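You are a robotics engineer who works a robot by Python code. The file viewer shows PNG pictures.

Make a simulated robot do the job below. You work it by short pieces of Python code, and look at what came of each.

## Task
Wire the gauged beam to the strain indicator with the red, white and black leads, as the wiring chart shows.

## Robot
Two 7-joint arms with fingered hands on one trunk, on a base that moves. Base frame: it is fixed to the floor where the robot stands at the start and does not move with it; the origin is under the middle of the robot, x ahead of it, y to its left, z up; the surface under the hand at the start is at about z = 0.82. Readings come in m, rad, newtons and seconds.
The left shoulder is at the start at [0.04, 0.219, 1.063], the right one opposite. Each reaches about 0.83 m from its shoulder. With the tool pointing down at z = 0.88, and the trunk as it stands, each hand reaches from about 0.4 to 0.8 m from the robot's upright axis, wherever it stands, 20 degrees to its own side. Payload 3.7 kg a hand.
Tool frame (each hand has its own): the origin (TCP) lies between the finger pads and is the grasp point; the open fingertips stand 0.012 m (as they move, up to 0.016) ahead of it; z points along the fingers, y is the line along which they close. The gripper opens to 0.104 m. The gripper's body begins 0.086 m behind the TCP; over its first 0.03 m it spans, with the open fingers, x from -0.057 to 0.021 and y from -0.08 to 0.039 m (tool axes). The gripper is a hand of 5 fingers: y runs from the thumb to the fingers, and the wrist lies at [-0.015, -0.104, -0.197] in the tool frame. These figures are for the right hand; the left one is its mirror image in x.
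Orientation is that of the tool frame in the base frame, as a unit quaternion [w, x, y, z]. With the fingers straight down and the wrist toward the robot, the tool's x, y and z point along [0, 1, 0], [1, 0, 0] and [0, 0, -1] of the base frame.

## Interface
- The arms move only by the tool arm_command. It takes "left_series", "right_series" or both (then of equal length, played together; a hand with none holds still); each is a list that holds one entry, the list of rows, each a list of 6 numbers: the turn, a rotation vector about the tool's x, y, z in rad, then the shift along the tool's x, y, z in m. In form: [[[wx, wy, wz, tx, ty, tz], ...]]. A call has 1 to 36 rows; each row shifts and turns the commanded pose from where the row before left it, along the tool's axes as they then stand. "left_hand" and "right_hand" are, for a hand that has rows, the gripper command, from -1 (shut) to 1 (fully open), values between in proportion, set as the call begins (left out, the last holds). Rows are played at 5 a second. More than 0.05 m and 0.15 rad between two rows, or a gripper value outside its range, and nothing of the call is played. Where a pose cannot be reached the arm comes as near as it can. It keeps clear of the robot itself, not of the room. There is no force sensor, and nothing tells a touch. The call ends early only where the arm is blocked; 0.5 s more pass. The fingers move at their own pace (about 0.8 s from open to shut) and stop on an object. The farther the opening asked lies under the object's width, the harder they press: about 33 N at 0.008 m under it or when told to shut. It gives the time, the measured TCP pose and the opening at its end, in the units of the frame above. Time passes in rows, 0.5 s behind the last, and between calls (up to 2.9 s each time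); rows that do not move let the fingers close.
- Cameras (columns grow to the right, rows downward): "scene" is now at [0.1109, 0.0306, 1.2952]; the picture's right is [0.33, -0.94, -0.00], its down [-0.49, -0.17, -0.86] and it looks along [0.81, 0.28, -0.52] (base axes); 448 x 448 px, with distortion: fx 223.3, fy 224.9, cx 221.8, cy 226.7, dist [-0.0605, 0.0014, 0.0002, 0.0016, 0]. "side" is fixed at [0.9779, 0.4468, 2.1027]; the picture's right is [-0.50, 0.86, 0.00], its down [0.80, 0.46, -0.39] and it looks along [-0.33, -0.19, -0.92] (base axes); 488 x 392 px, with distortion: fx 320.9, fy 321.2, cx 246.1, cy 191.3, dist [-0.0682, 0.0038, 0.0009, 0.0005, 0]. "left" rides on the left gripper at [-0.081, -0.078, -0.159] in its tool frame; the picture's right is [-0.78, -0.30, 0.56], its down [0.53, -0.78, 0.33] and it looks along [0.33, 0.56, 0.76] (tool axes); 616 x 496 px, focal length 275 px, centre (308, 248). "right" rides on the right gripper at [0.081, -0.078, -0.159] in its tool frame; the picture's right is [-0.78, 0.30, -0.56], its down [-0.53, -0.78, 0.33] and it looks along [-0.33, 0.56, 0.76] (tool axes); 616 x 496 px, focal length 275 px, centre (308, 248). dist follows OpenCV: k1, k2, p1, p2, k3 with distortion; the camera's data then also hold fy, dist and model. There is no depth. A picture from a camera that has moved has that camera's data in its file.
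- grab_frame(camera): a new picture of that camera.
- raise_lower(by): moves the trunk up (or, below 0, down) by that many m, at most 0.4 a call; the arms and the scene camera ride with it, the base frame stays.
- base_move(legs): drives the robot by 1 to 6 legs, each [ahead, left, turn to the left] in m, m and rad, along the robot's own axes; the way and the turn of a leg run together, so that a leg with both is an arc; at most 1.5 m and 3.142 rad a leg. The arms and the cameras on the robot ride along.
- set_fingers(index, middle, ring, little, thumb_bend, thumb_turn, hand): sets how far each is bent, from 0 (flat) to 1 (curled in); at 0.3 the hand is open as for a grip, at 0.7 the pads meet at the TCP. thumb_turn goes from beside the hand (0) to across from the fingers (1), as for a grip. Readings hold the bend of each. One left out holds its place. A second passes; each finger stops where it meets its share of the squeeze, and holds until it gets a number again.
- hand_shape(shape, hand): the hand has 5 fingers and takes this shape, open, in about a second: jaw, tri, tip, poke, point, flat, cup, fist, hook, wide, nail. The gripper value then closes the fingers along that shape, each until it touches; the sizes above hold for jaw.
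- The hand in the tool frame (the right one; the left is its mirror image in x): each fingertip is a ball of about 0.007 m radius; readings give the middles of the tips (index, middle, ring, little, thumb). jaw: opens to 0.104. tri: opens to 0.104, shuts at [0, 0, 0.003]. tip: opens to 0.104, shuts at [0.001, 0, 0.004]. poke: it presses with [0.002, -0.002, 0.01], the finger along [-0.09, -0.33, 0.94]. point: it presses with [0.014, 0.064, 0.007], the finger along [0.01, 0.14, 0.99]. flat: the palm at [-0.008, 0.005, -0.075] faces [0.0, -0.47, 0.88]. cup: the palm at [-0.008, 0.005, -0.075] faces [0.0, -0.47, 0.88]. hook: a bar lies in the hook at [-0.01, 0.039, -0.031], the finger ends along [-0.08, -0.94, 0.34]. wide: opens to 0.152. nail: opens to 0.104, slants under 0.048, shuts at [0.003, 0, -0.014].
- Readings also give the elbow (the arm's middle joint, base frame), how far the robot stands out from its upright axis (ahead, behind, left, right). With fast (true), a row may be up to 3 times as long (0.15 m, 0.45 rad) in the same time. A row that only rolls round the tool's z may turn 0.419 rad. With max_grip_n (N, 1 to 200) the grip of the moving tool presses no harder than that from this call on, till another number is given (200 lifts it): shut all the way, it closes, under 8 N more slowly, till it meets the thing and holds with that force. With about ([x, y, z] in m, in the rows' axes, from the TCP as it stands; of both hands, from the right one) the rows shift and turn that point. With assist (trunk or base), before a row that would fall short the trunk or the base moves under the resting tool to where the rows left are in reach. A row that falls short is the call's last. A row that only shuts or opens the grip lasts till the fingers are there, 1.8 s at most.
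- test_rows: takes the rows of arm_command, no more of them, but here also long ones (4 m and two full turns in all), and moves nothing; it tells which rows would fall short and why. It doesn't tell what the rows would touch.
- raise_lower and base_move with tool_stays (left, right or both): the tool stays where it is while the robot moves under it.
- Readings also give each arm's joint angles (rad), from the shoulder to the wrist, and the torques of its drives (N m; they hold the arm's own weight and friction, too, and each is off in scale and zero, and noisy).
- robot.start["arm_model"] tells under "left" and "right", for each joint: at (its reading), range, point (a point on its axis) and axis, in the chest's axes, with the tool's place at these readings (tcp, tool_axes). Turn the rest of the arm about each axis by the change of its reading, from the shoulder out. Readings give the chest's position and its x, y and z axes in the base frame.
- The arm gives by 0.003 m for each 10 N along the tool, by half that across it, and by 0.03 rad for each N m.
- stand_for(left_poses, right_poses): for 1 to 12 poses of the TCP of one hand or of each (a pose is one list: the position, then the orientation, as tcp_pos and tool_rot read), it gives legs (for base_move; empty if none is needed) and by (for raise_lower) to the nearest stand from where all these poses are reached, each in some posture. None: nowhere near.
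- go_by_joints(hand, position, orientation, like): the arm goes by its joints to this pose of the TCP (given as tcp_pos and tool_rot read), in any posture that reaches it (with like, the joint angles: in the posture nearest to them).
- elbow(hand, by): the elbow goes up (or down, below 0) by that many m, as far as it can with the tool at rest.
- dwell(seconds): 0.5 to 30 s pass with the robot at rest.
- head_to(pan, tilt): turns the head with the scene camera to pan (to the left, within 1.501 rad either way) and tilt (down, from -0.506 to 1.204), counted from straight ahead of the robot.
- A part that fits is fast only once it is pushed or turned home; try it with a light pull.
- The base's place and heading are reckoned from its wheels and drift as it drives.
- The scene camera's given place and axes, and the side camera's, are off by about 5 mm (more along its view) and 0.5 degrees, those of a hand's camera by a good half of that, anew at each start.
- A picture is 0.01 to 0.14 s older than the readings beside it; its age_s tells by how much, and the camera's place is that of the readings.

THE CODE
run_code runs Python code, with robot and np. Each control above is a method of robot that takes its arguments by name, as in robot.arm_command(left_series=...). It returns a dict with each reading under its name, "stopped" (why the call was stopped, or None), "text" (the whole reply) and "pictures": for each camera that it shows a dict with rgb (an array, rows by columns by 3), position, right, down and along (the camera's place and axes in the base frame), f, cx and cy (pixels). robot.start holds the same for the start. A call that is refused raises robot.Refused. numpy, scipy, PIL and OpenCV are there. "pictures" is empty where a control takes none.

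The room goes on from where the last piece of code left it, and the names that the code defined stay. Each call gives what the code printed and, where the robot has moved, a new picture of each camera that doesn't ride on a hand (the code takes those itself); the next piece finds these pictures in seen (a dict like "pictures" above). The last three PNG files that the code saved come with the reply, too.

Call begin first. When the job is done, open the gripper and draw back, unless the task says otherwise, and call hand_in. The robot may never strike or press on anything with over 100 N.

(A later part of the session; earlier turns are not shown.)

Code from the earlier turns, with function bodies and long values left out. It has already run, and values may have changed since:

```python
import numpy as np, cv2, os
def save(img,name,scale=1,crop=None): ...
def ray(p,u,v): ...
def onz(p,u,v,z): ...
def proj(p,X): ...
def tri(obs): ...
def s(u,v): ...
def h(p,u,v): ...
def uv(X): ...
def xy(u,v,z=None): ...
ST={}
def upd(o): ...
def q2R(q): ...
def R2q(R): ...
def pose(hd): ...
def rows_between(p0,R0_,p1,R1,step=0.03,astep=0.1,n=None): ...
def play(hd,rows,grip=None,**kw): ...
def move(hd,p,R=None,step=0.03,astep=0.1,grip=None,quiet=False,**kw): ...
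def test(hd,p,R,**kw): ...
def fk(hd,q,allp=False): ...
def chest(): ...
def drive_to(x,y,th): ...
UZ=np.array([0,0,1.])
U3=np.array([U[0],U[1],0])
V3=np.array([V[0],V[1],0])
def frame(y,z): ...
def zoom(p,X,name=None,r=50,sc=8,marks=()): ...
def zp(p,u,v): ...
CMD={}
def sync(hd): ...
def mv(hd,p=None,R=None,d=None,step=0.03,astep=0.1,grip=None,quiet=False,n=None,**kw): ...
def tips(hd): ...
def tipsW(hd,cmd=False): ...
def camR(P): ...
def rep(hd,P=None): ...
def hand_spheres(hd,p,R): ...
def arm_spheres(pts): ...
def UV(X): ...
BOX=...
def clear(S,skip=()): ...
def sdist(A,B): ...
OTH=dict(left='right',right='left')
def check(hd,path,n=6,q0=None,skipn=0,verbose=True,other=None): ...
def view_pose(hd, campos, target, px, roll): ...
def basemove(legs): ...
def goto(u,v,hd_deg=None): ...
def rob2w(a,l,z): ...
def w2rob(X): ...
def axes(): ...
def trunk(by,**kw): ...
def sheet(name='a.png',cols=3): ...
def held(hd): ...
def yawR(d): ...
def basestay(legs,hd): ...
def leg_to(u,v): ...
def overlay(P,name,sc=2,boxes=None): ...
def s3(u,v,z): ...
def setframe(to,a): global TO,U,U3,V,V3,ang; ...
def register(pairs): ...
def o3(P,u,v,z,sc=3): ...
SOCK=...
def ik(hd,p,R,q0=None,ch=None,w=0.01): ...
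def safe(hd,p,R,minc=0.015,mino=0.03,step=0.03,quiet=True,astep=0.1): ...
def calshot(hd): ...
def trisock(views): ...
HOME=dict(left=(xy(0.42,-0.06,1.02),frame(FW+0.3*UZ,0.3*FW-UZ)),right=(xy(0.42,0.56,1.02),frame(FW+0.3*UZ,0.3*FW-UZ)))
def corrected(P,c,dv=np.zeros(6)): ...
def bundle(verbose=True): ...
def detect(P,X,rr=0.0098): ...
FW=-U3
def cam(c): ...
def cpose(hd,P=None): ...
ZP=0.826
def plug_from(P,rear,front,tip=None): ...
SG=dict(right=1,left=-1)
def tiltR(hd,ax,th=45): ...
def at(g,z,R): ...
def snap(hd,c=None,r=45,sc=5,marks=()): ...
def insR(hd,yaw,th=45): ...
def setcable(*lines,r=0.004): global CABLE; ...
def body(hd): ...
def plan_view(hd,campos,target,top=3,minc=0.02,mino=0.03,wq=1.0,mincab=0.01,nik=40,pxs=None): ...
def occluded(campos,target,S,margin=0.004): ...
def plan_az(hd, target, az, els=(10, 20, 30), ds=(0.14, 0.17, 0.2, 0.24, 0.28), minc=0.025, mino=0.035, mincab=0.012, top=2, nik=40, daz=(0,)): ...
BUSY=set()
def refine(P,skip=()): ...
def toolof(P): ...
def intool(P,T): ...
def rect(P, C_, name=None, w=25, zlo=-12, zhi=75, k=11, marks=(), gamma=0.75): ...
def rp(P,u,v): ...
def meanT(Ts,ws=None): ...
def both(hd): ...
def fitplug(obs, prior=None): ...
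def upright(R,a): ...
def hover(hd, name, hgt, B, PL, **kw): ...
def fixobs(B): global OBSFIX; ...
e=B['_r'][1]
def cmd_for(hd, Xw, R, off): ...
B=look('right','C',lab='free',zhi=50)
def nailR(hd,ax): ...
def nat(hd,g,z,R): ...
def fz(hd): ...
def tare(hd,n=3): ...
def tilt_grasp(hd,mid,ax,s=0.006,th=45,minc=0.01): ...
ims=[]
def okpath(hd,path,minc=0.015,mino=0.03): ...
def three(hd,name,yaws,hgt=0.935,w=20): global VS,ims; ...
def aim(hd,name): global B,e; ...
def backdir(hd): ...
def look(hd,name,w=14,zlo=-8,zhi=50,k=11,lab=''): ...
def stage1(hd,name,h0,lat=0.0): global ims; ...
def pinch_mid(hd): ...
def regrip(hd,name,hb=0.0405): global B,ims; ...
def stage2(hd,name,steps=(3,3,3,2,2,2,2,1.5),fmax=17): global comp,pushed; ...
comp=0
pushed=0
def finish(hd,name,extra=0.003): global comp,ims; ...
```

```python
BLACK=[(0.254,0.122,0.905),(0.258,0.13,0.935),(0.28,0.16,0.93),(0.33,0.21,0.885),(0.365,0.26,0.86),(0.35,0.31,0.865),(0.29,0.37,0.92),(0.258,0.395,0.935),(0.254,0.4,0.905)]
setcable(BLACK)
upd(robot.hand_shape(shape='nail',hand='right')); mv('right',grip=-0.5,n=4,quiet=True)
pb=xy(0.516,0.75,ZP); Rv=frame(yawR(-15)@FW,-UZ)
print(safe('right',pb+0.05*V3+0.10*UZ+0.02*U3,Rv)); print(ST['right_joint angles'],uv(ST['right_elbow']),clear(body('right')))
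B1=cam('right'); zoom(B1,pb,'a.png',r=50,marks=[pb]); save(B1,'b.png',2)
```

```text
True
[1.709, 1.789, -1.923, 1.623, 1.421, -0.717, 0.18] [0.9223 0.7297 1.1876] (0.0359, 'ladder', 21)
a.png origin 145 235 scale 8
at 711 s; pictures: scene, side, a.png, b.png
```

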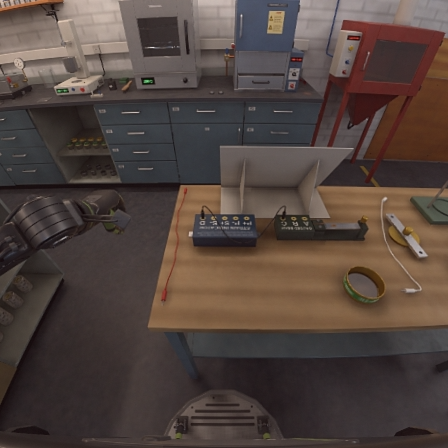

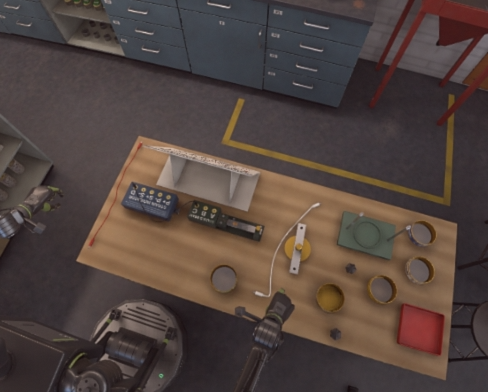

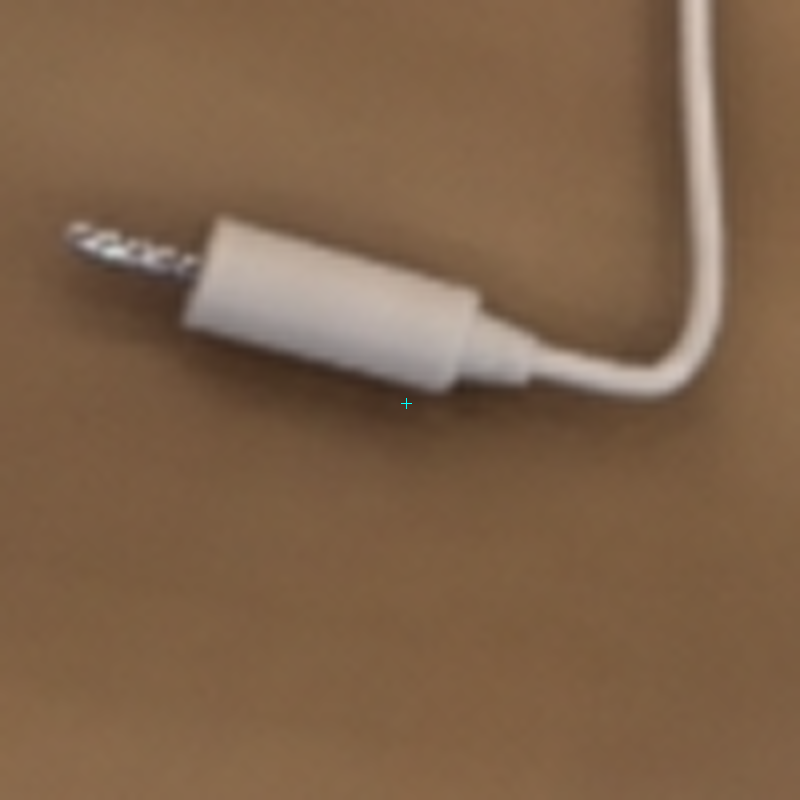

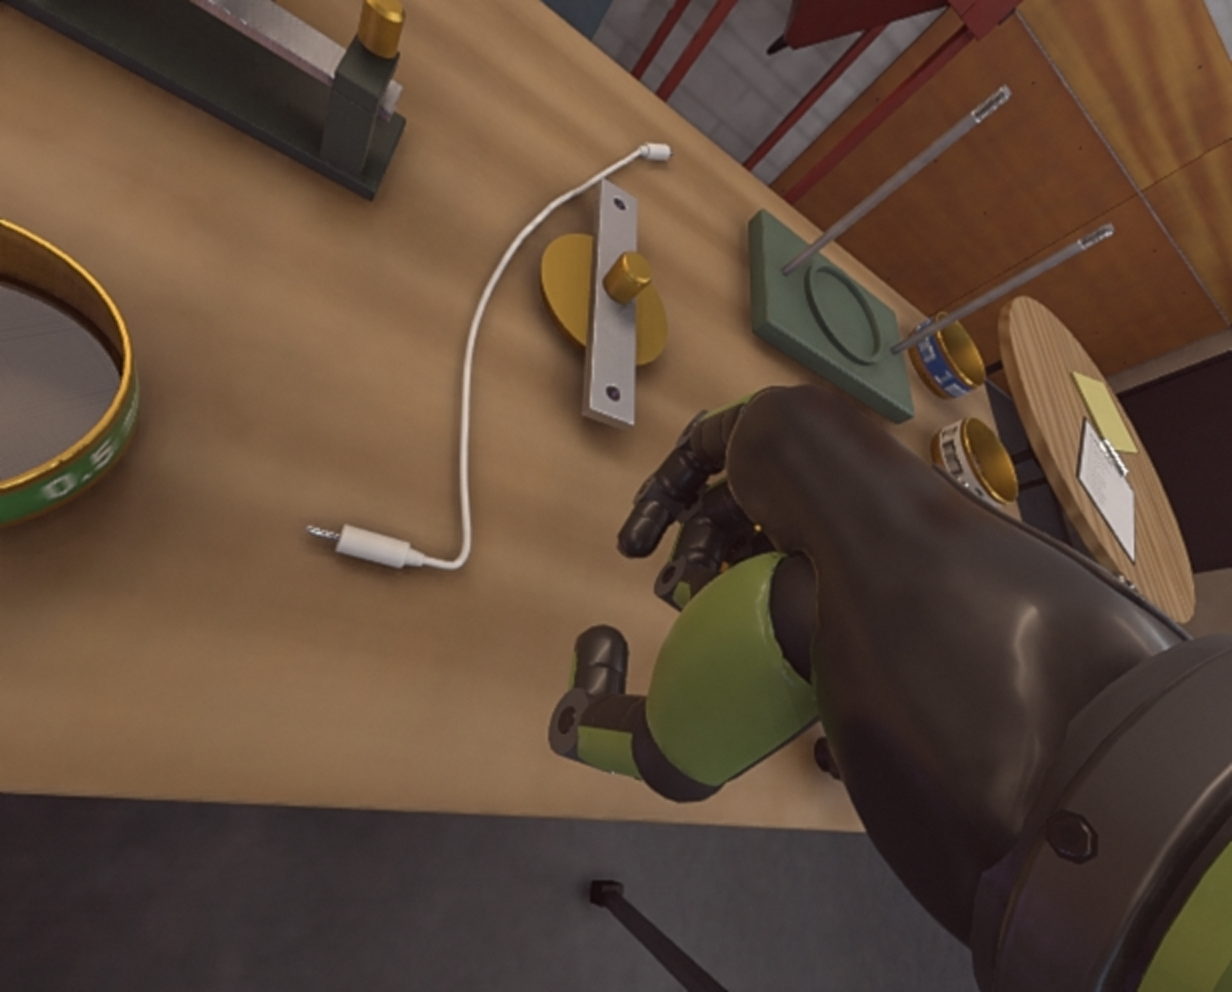

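```python
mid,ax=plug_from(B1,(462,340),(202,272),(63,235))
upd(robot.elbow(hand='right',by=-0.12)); print(ST['right_joint angles'],uv(ST['right_elbow']),clear(body('right')))
def nail_pick(hd,g,Rn_,force=6):
    c=(318,300) if hd=='right' else (297,300)
    mv(hd,nat(hd,g,0.89,Rn_),Rn_,step=0.02,quiet=True)
    mv(hd,nat(hd,g,0.85,Rn_),step=0.01,quiet=True); mv(hd,nat(hd,g,0.834,Rn_),step=0.008,quiet=True); tare(hd); snap(hd,c,r=50,sc=4,marks=[g])
    for z in [0.829,0.8275,0.826,0.8245,0.823]:
        mv(hd,nat(hd,g,z,Rn_),step=0.006,quiet=True); f=fz(hd); print('  z',z,'F',np.round(f,1))
        if f[2]>1.8: break
    mv(hd,grip=-1,max_grip_n=5,n=8,quiet=True); snap(hd,c,r=50,sc=4)
    mv(hd,d=0.024*UZ,step=0.008,quiet=True); mv(hd,grip=-1,max_grip_n=force,n=2,quiet=True); snap(hd,c,r=50,sc=4); print('held',held(hd))
g=mid-0.003*ax; Rn_=nailR('right',-ax); ims=[]
check('right',[(nat('right',g,0.89,Rn_),Rn_)])
nail_pick('right',g,Rn_,7); sheet(); print(ST['right_joint angles'],uv(ST['right_elbow']),clear(body('right')[2:]))
```

```text
plug mid uv [0.5074 0.74   0.826 ] len 0.0280 pin 0.0138 dir (0=fwd,+left) 89.9
[2.702, 2.056, -2.456, 1.621, 1.124, -1.126, 0.021] [0.9153 0.6986 1.0758] (0.0416, 'ladder', 21)
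  leg: clear (0.0373, 'ladder', 21) other 0.318 ikerr 0.0000 margin 0.16 q [ 1.61  1.64 -2.04  1.59  1.59 -0.49 -0.05]
   cam-derived err [ 1.1  0.7 -0.5] [-0.08 -0.12  0.13] tips [[1.9, 20.2, -14.1], [2.8, -21.0, -14.5]] bend [0.71, 0.93, 0.95, 0.96, 0.5, 1.0] tq [6.92, -3.93, 4.3, -0.45]
  z 0.829 F [-1.6 -0.  -2.3]
  z 0.8275 F [ 0.8 -0.5  1.7]
  z 0.826 F [-0.4  0.3  1. ]
  z 0.8245 F [-1.9  0.8  1.2]
  z 0.823 F [-2.5 -0.4  3. ]
   cam-derived err [-2.9  1.5  5. ] [-0.17  0.31  0.09] tips [[4.4, 8.6, -14.7], [3.3, -13.4, -15.5]] bend [0.75, 0.98, 0.99, 1.0, 0.5, 1.0] tq [4.2, -2.22, 2.35, 0.3]
   cam-derived err [-0.7  2.4  1.9] [-0.07 -0.11  0.22] tips [[4.4, 8.6, -14.7], [3.3, -13.4, -15.5]] bend [0.75, 1.0, 1.0, 1.0, 0.5, 1.0] tq [6.53, -4.61, 3.9, -0.33]
held True
[1.941, 1.573, -2.52, 1.522, 1.677, -0.349, -0.105] [0.8572 0.7308 1.1905] (0.0255, 'table', 4)
at 724 s; pictures: scene, side, a.png
```

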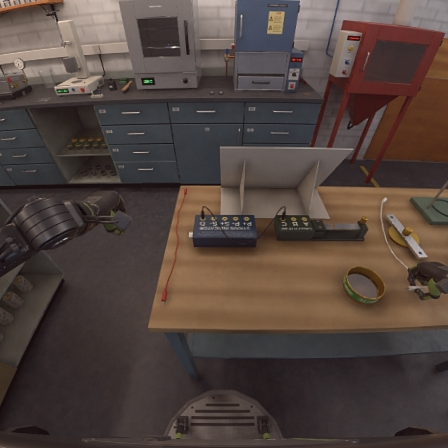

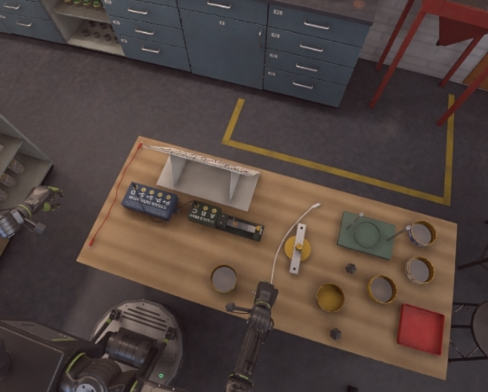

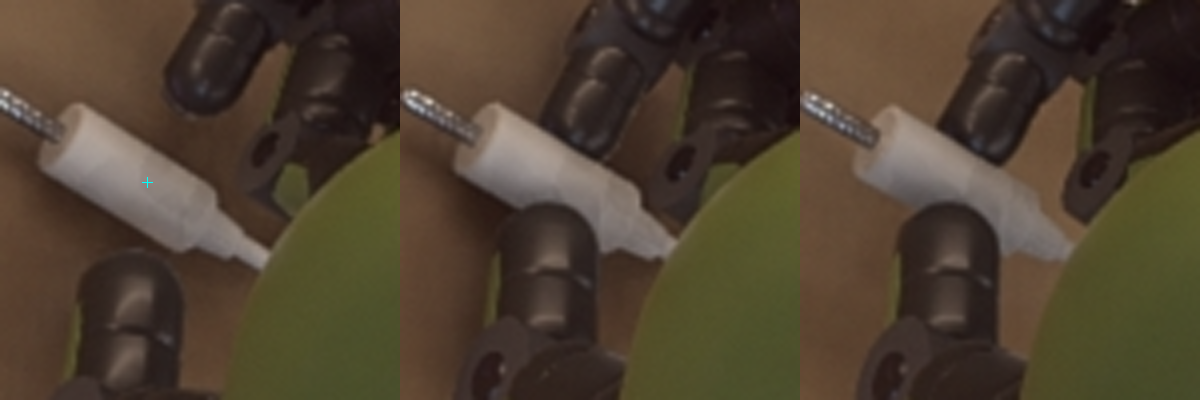

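```python
def testpath(hd,path,n=5):
    p0,R0_=CMD[hd]; rows=[]
    for p,R in path: rows+=rows_between(p0,R0_,p,R,n=n); p0,R0_=p,R
    t=robot.test_rows(**{hd+'_series':[rows]})['text']; print(t.split('\n')[0]); return t.startswith('every')
Rt3=frame(FW+0.55*UZ,0.55*FW-UZ); Rt1=frame(FW+0.2*UZ,0.2*FW-UZ)
path=[(xy(0.43,0.735,1.0),Rt1),(xy(0.32,0.73,1.19),Rt3),(xy(0.33,0.72,1.37),Rt3),(xy(0.42,0.50,1.38),Rt3)]
res=check('right',path); ims=[]
if testpath('right',path):
    for p,R in path:
        o=mv('right',p,R,step=0.013,astep=0.05,quiet=True); P=snap('right',(318,300),r=50,sc=4); print('   ',ST['right_joint angles'],uv(ST['right_elbow']),clear(body('right')))
        ims.append(cv2.resize(cam('side')['rgb'][180:313,200:333],(400,400),interpolation=cv2.INTER_CUBIC))
        if not held('right') or o.get('stopped'): print('LOST/stop'); break
    sheet(cols=4)
```

```text
leg: clear (0.029, 'table', 1) other 0.318 ikerr 0.0000 margin 0.32 q [ 1.72  1.6  -1.81  1.59  1.56 -0.63  0.01]
  leg: clear (0.096, 'ladder', 19) other 0.318 ikerr 0.0000 margin 0.80 q [ 1.88  1.34 -1.6   1.3   1.6  -0.71 -0.04]
  leg: clear (0.132, 'ladder', 18) other 0.318 ikerr 0.0000 margin 0.77 q [ 2.2   1.06 -1.47  0.93  1.57 -1.13 -0.14]
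  leg: clear (0.1411, 'ladder', 18) other 0.318 ikerr 0.0000 margin 0.63 q [ 2.31  1.09 -1.45  1.77  1.33 -1.38  0.7 ]
every row is in reach
   cam-derived err [0.3 0.5 0.9] [-0.29 -0.3   0.02] tips [[4.4, 8.6, -14.7], [3.3, -13.4, -15.5]] bend [0.75, 1.0, 1.0, 1.0, 0.5, 1.0] tq [8.02, -5.17, 4.62, -0.5]
    [2.075, 1.609, -2.155, 1.592, 1.548, -0.651, 0.009] [0.8644 0.7302 1.202 ] (0.0902, 'ladder', 19)
   cam-derived err [1.9 0.8 0.6] [-0.28  0.01 -0.26] tips [[4.4, 8.6, -14.7], [3.3, -13.4, -15.5]] bend [0.75, 1.0, 1.0, 1.0, 0.5, 1.0] tq [11.72, -5.29, 5.06, 0.26]
    [2.133, 1.347, -1.908, 1.325, 1.663, -0.654, -0.024] [0.7937 0.7157 1.2435] (0.1273, 'ladder', 18)
   cam-derived err [-0.1  1.7  3.3] [-0.32  0.12 -0.15] tips [[4.4, 8.6, -14.7], [3.3, -13.4, -15.5]] bend [0.75, 1.0, 1.0, 1.0, 0.5, 1.0] tq [13.63, -6.69, 3.44, 0.81]
    [2.342, 1.061, -1.728, 0.927, 1.709, -1.066, -0.14] [0.7462 0.68   1.3208] (0.1495, 'ladder', 18)
   cam-derived err [-1.7  1.9  1.8] [-0.17  0.22  0.16] tips [[4.4, 8.6, -14.7], [2.0, -13.3, -14.9]] bend [0.75, 1.0, 1.0, 1.0, 0.5, 1.0] tq [9.38, -5.85, 3.62, -3.01]
    [2.581, 1.094, -1.787, 1.778, 1.422, -1.257, 0.724] [0.7827 0.6889 1.3405] (0.1354, 'ladder', 18)
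at 739 s; pictures: scene, side, a.png
```

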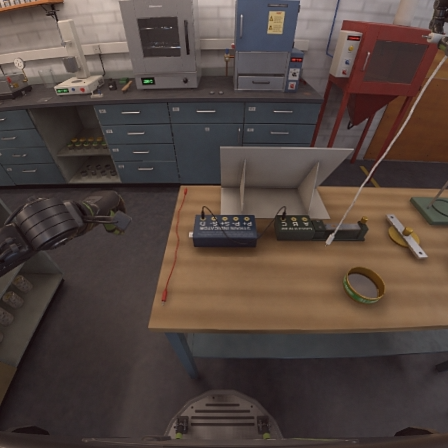

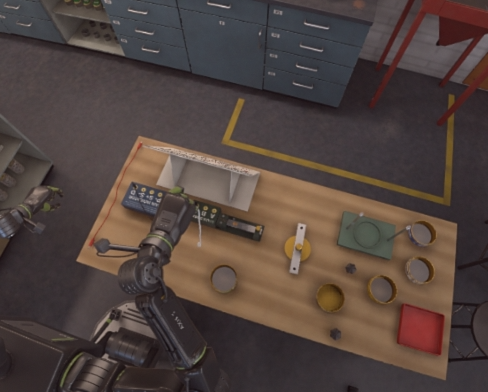

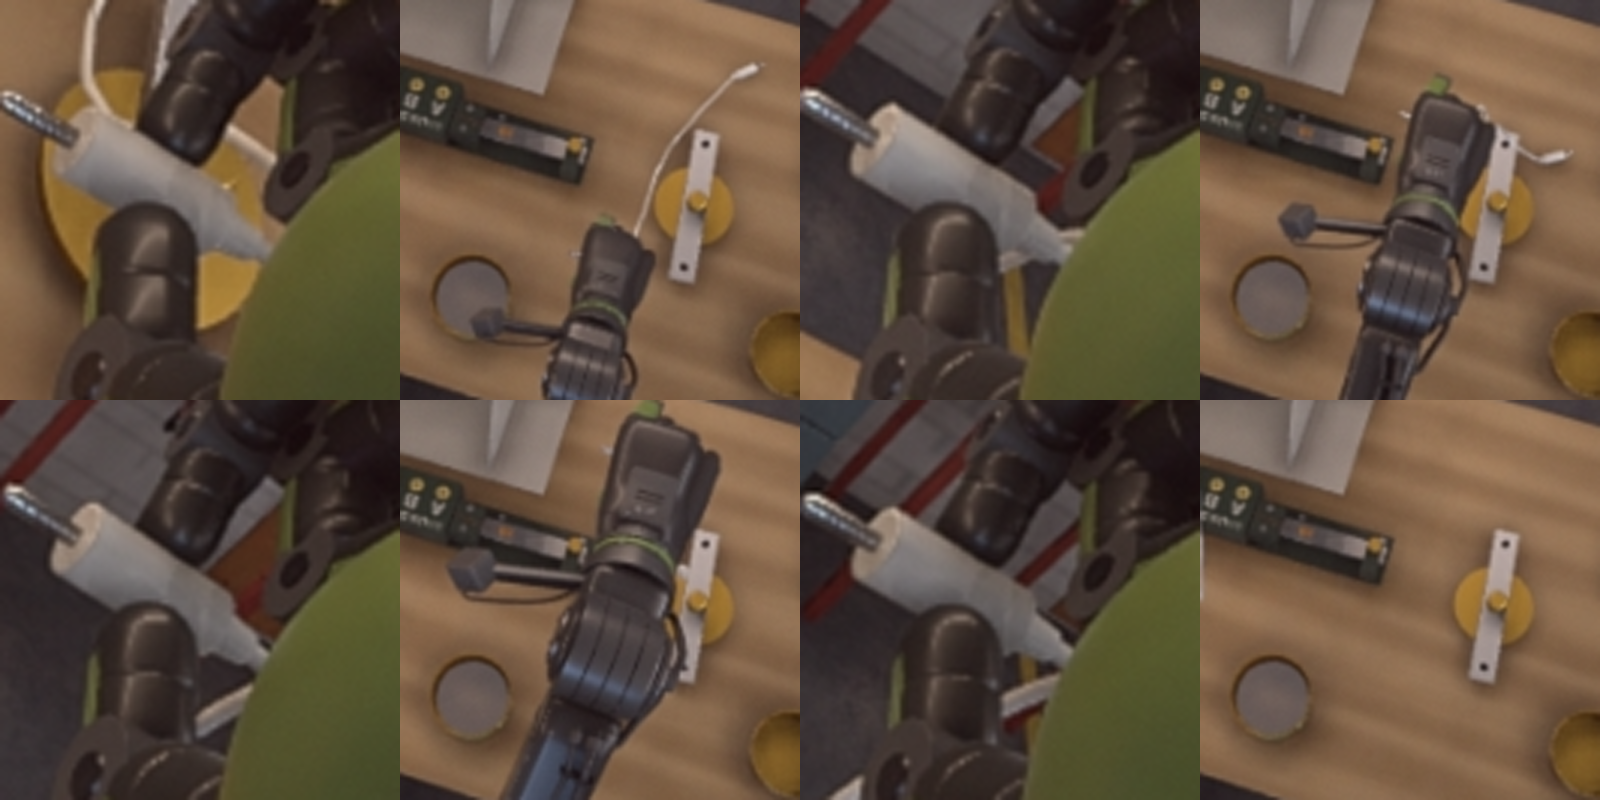

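```python
HOME['left']=(xy(0.42,-0.20,1.04),HOME['left'][1]); print(safe('left',*HOME['left']))
upd(robot.dwell(seconds=4)); Hs=cam('scene'); Ss=cam('side')
print('hanging plug',uv(onz(Hs,329,241,0.92)),'hand',uv(CMD['right'][0]))
Rt4=frame(yawR(10)@FW+0.3*UZ,0.3*yawR(10)@FW-UZ); Rend=frame(yawR(0)@FW,-UZ)
path=[(xy(0.42,0.47,1.32),Rt3),(xy(0.425,0.43,1.26),Rt3),(xy(0.44,0.30,1.10),Rt4),(xy(0.455,0.16,0.93),Rt1),(xy(0.46,0.10,0.85),Rend)]
res=check('right',path); ims=[]
if testpath('right',path):
    for p,R in path:
        o=mv('right',p,R,step=0.012,astep=0.05,quiet=True); print('   ',ST['right_joint angles'],uv(ST['right_elbow']),clear(body('right')))
        ims.append(cv2.resize(cam('scene')['rgb'][180:340,150:410],None,fx=2.5,fy=2.5,interpolation=cv2.INTER_CUBIC))
        if not held('right') or o.get('stopped'): print('LOST/stop'); break
    sheet(cols=2); save(cam('right'),'b.png',1.5)
```

```text
True
hanging plug [0.3911 0.5024 0.92  ] hand [0.42 0.5  1.38]
  leg: clear (0.1372, 'ladder', 18) other 0.318 ikerr 0.0000 margin 0.45 q [ 2.34  1.14 -1.63  1.98  1.25 -1.28  0.9 ]
  leg: clear (0.1415, 'ladder', 18) other 0.318 ikerr 0.0000 margin 0.35 q [ 2.21  1.13 -1.63  2.16  1.08 -1.29  1.12]
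  leg: clear (0.1523, 'ladder', 18) other 0.301 ikerr 0.0000 margin 0.26 q [ 1.9   0.82 -1.73  2.25  0.87 -1.26  1.43]
  leg: clear (0.0963, 'table', 1) other 0.155 ikerr 0.0000 margin 0.28 q [ 1.53  0.21 -1.87  1.92  0.6  -1.52  1.89]
  leg: clear (0.019, 'table', 1) other 0.145 ikerr 0.0000 margin 0.43 q [ 1.34  0.03 -1.84  1.57  0.68 -1.39  1.77]
every row is in reach
    [2.492, 1.136, -1.806, 1.979, 1.285, -1.216, 0.916] [0.7801 0.692  1.3213] (0.136, 'ladder', 18)
    [2.417, 1.112, -1.864, 2.169, 1.11, -1.206, 1.175] [0.763  0.6878 1.32  ] (0.1418, 'ladder', 18)
    [2.117, 0.777, -1.965, 2.255, 0.901, -1.145, 1.552] [0.664  0.6185 1.3235] (0.1753, 'ladder', 16)
    [1.695, 0.15, -2.025, 1.937, 0.693, -1.421, 2.047] [0.564  0.4389 1.231 ] (0.0963, 'table', 1)
    [1.48, -0.028, -2.0, 1.569, 0.791, -1.283, 1.901] [0.5637 0.3823 1.1735] (0.019, 'table', 1)
at 763 s; pictures: scene, side, a.png, b.png
```

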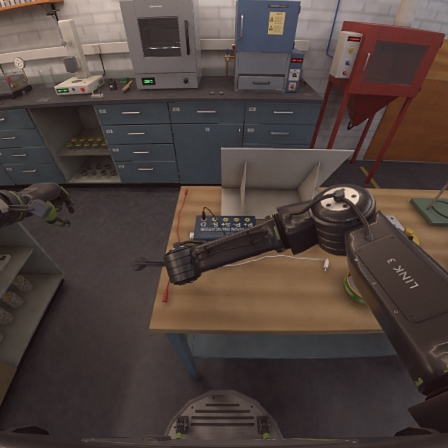

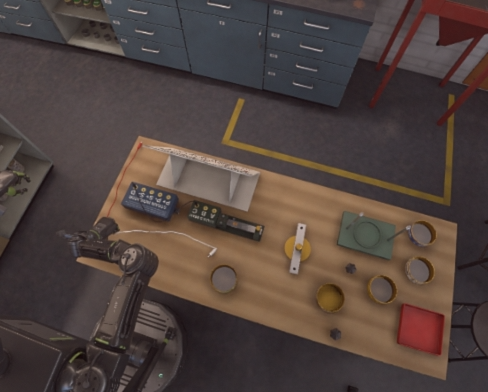

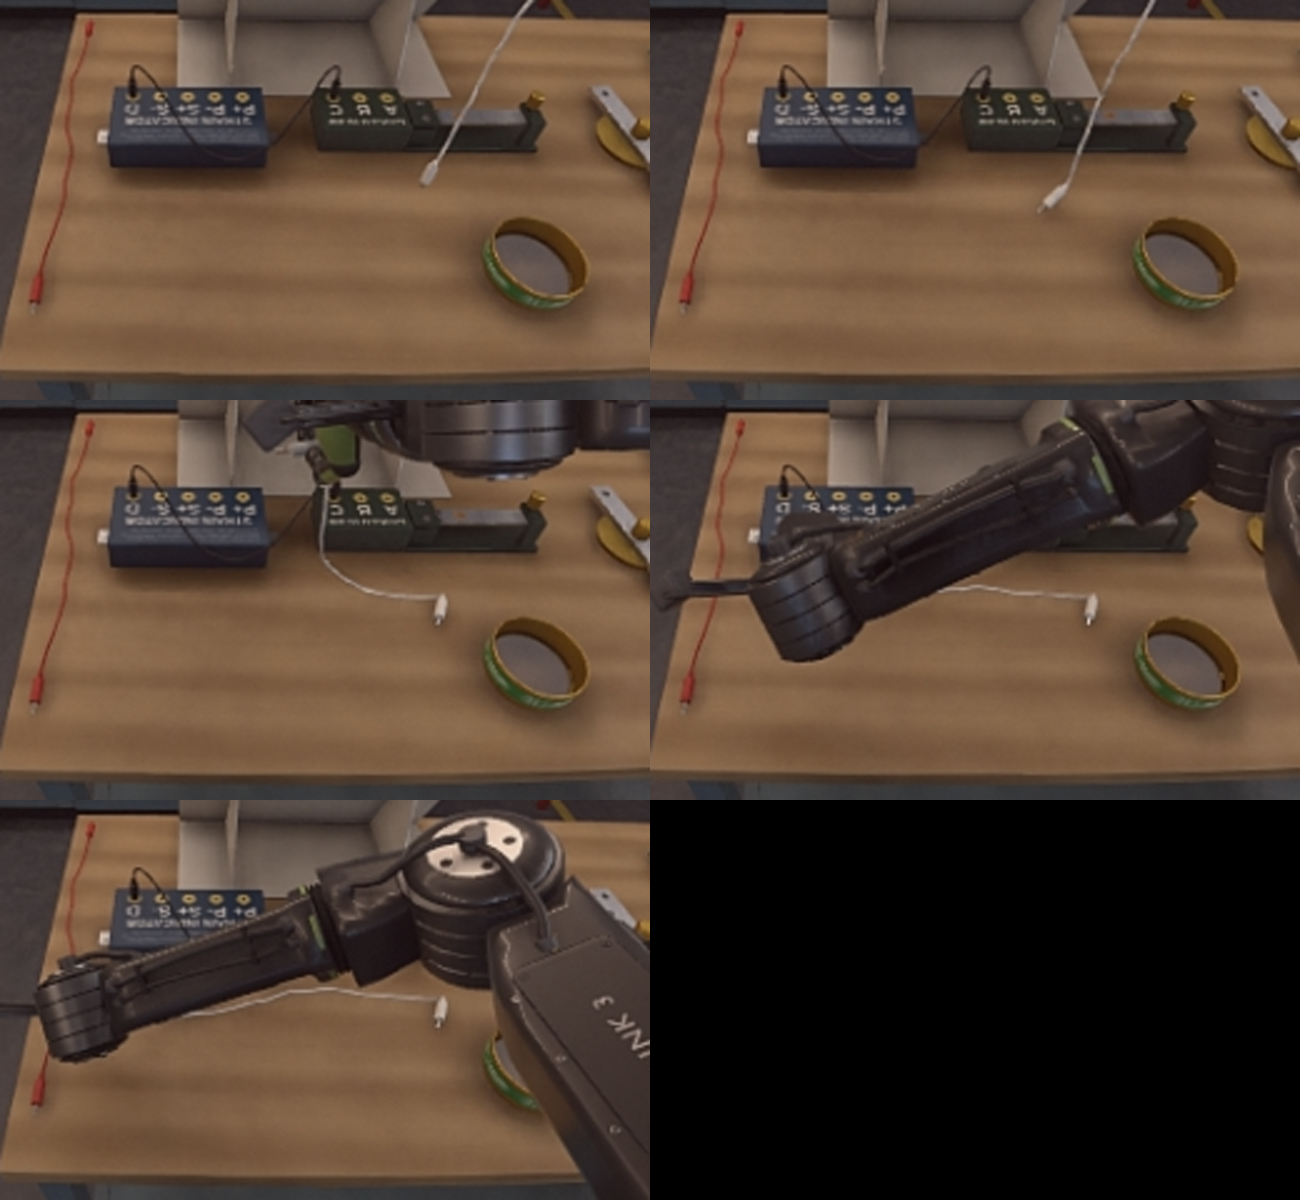

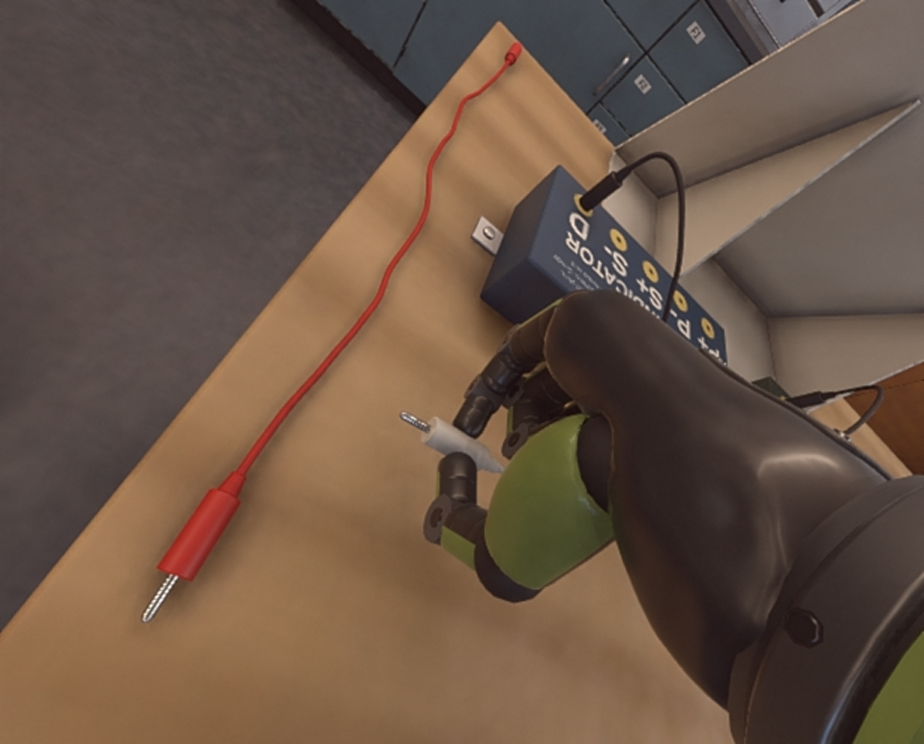

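```python
mv('left',d=-0.1*V3,quiet=True)
path=[(xy(0.46,0.0,0.86),Rend),(xy(0.49,0.10,0.85),Rend)]
res=check('right',path); ims=[]
if testpath('right',path):
    for p,R in path:
        o=mv('right',p,R,step=0.01,astep=0.05,quiet=True)
        ims.append(cv2.resize(cam('side')['rgb'][190:300,80:250],None,fx=4,fy=4,interpolation=cv2.INTER_CUBIC))
    mv('right',nat('right',xy(0.49,0.10),0.832,Rend),step=0.006,quiet=True); mv('right',grip=-0.4,n=3,quiet=True); mv('right',d=0.08*UZ,step=0.015,quiet=True)
    print(safe('right',xy(0.46,0.46,0.95),frame(FW,-UZ)))
    upd(robot.hand_shape(shape='tip',hand='right')); mv('right',grip=-0.55,n=4,quiet=True)
    sheet(cols=2); B1=cam('right'); save(B1,'b.png',2); save(cam('scene'),'c.png',5,(150,150,448,330))
```

```text
leg: clear (0.0207, 'table', 1) other 0.138 ikerr 0.0000 margin 0.13 q [ 1.25 -0.27 -1.72  1.2   0.65 -1.41  1.64]
  leg: clear (0.019, 'table', 1) other 0.151 ikerr 0.0000 margin 0.19 q [ 1.23  0.05 -1.75  1.67  0.57 -1.52  1.76]
every row is in reach
True
at 782 s; pictures: scene, side, a.png, b.png, c.png
```

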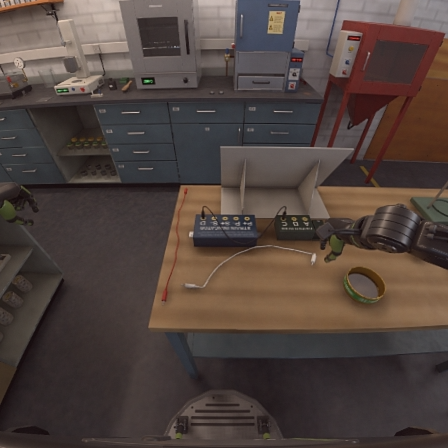

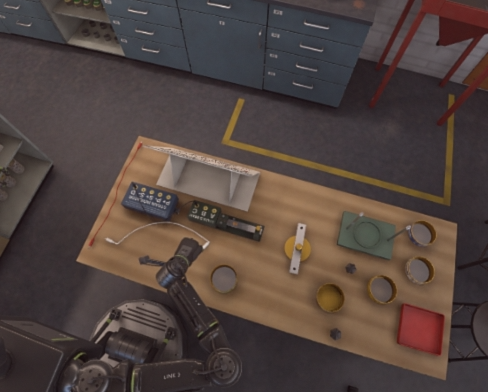

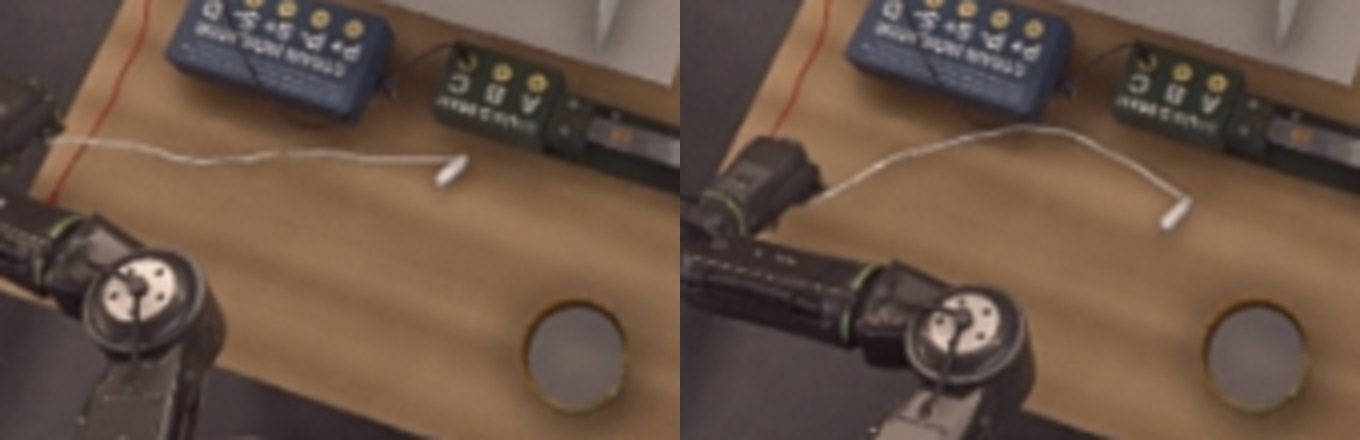

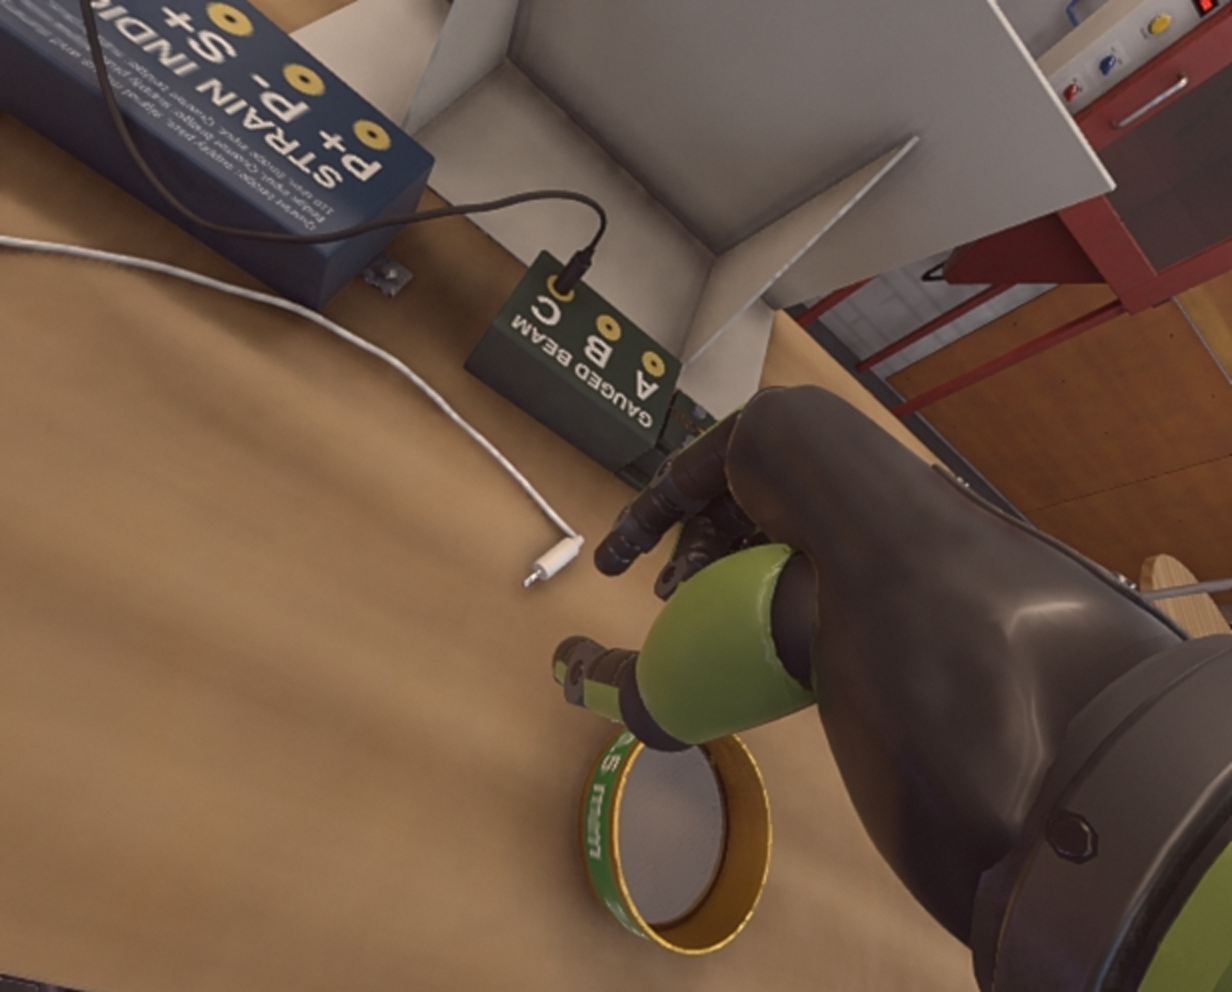

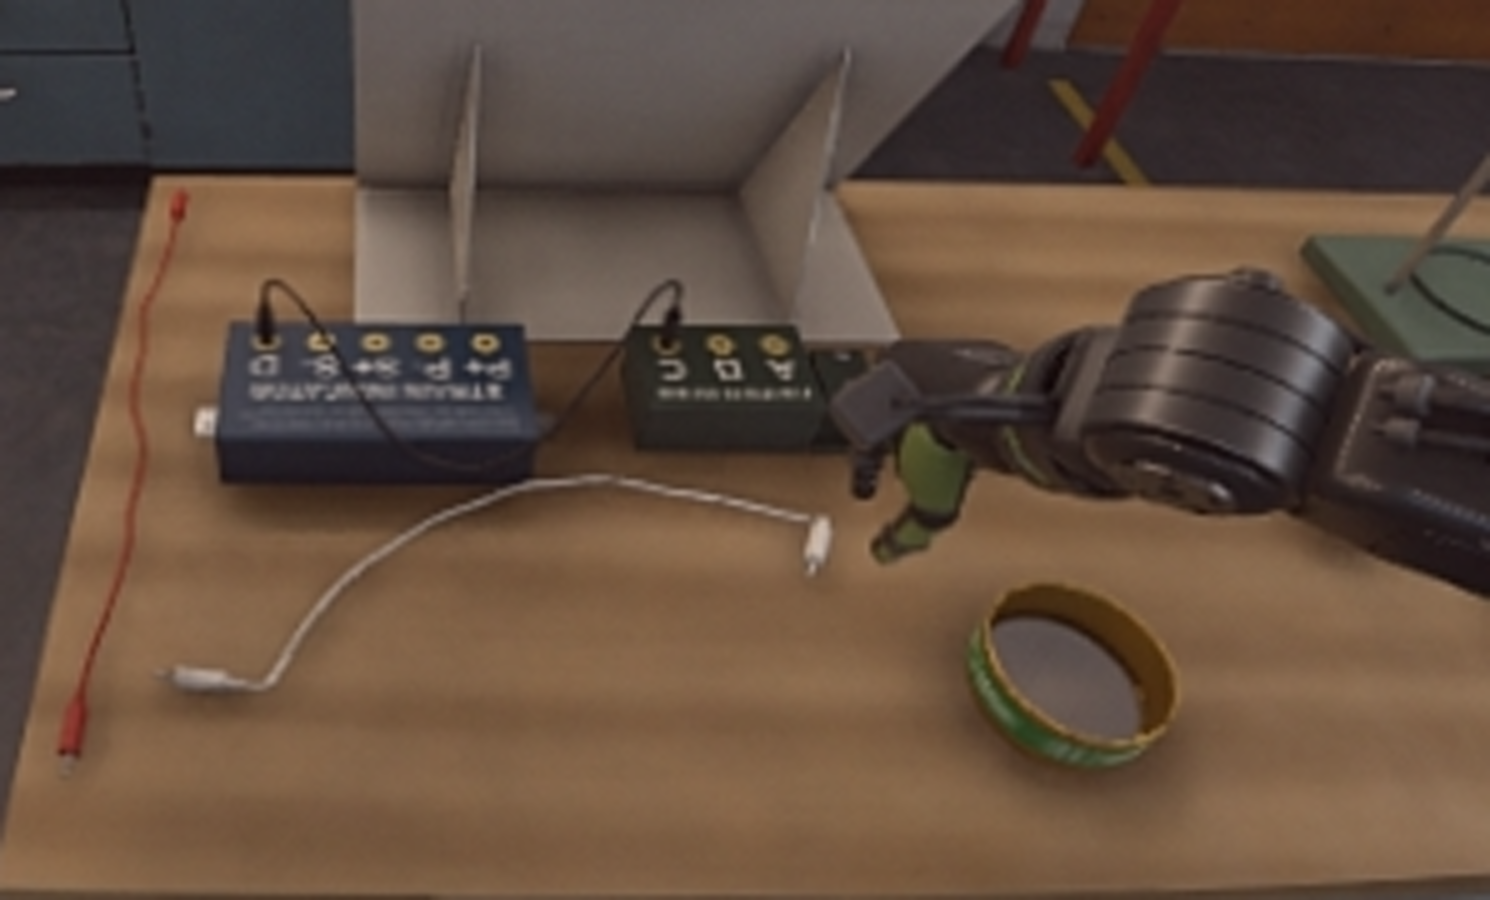

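```python
pb=onz(B1,555/2,560/2,ZP); print(uv(pb))
upd(robot.hand_shape(shape='nail',hand='right')); mv('right',grip=-0.5,n=4,quiet=True)
Rv=frame(yawR(-100)@FW,-UZ)
path=[(pb+0.11*UZ+0.05*U3,Rv)]; check('right',path); 
if testpath('right',path,10): print(safe('right',*path[0]))
print(ST['right_joint angles'],uv(ST['right_elbow']),clear(body('right')))
zoom(B1,pb,'b.png',r=40)
B2=cam('right'); zoom(B2,pb,'a.png',r=50,marks=[pb])
```

```text
[0.3927 0.482  0.826 ]
  leg: clear (0.0782, 'sieve', 0) other 0.318 ikerr 0.0000 margin 0.19 q [ 1.72  0.66 -2.01  1.64  1.4  -1.8   2.71]
every row is in reach
True
[1.574, 0.7, -1.789, 1.651, 1.281, -1.944, 2.691] [0.6189 0.599  1.1967] (0.0782, 'sieve', 0)
b.png origin 237 240 scale 8
a.png origin 141 255 scale 8
at 790 s; pictures: scene, side, b.png, a.png
```

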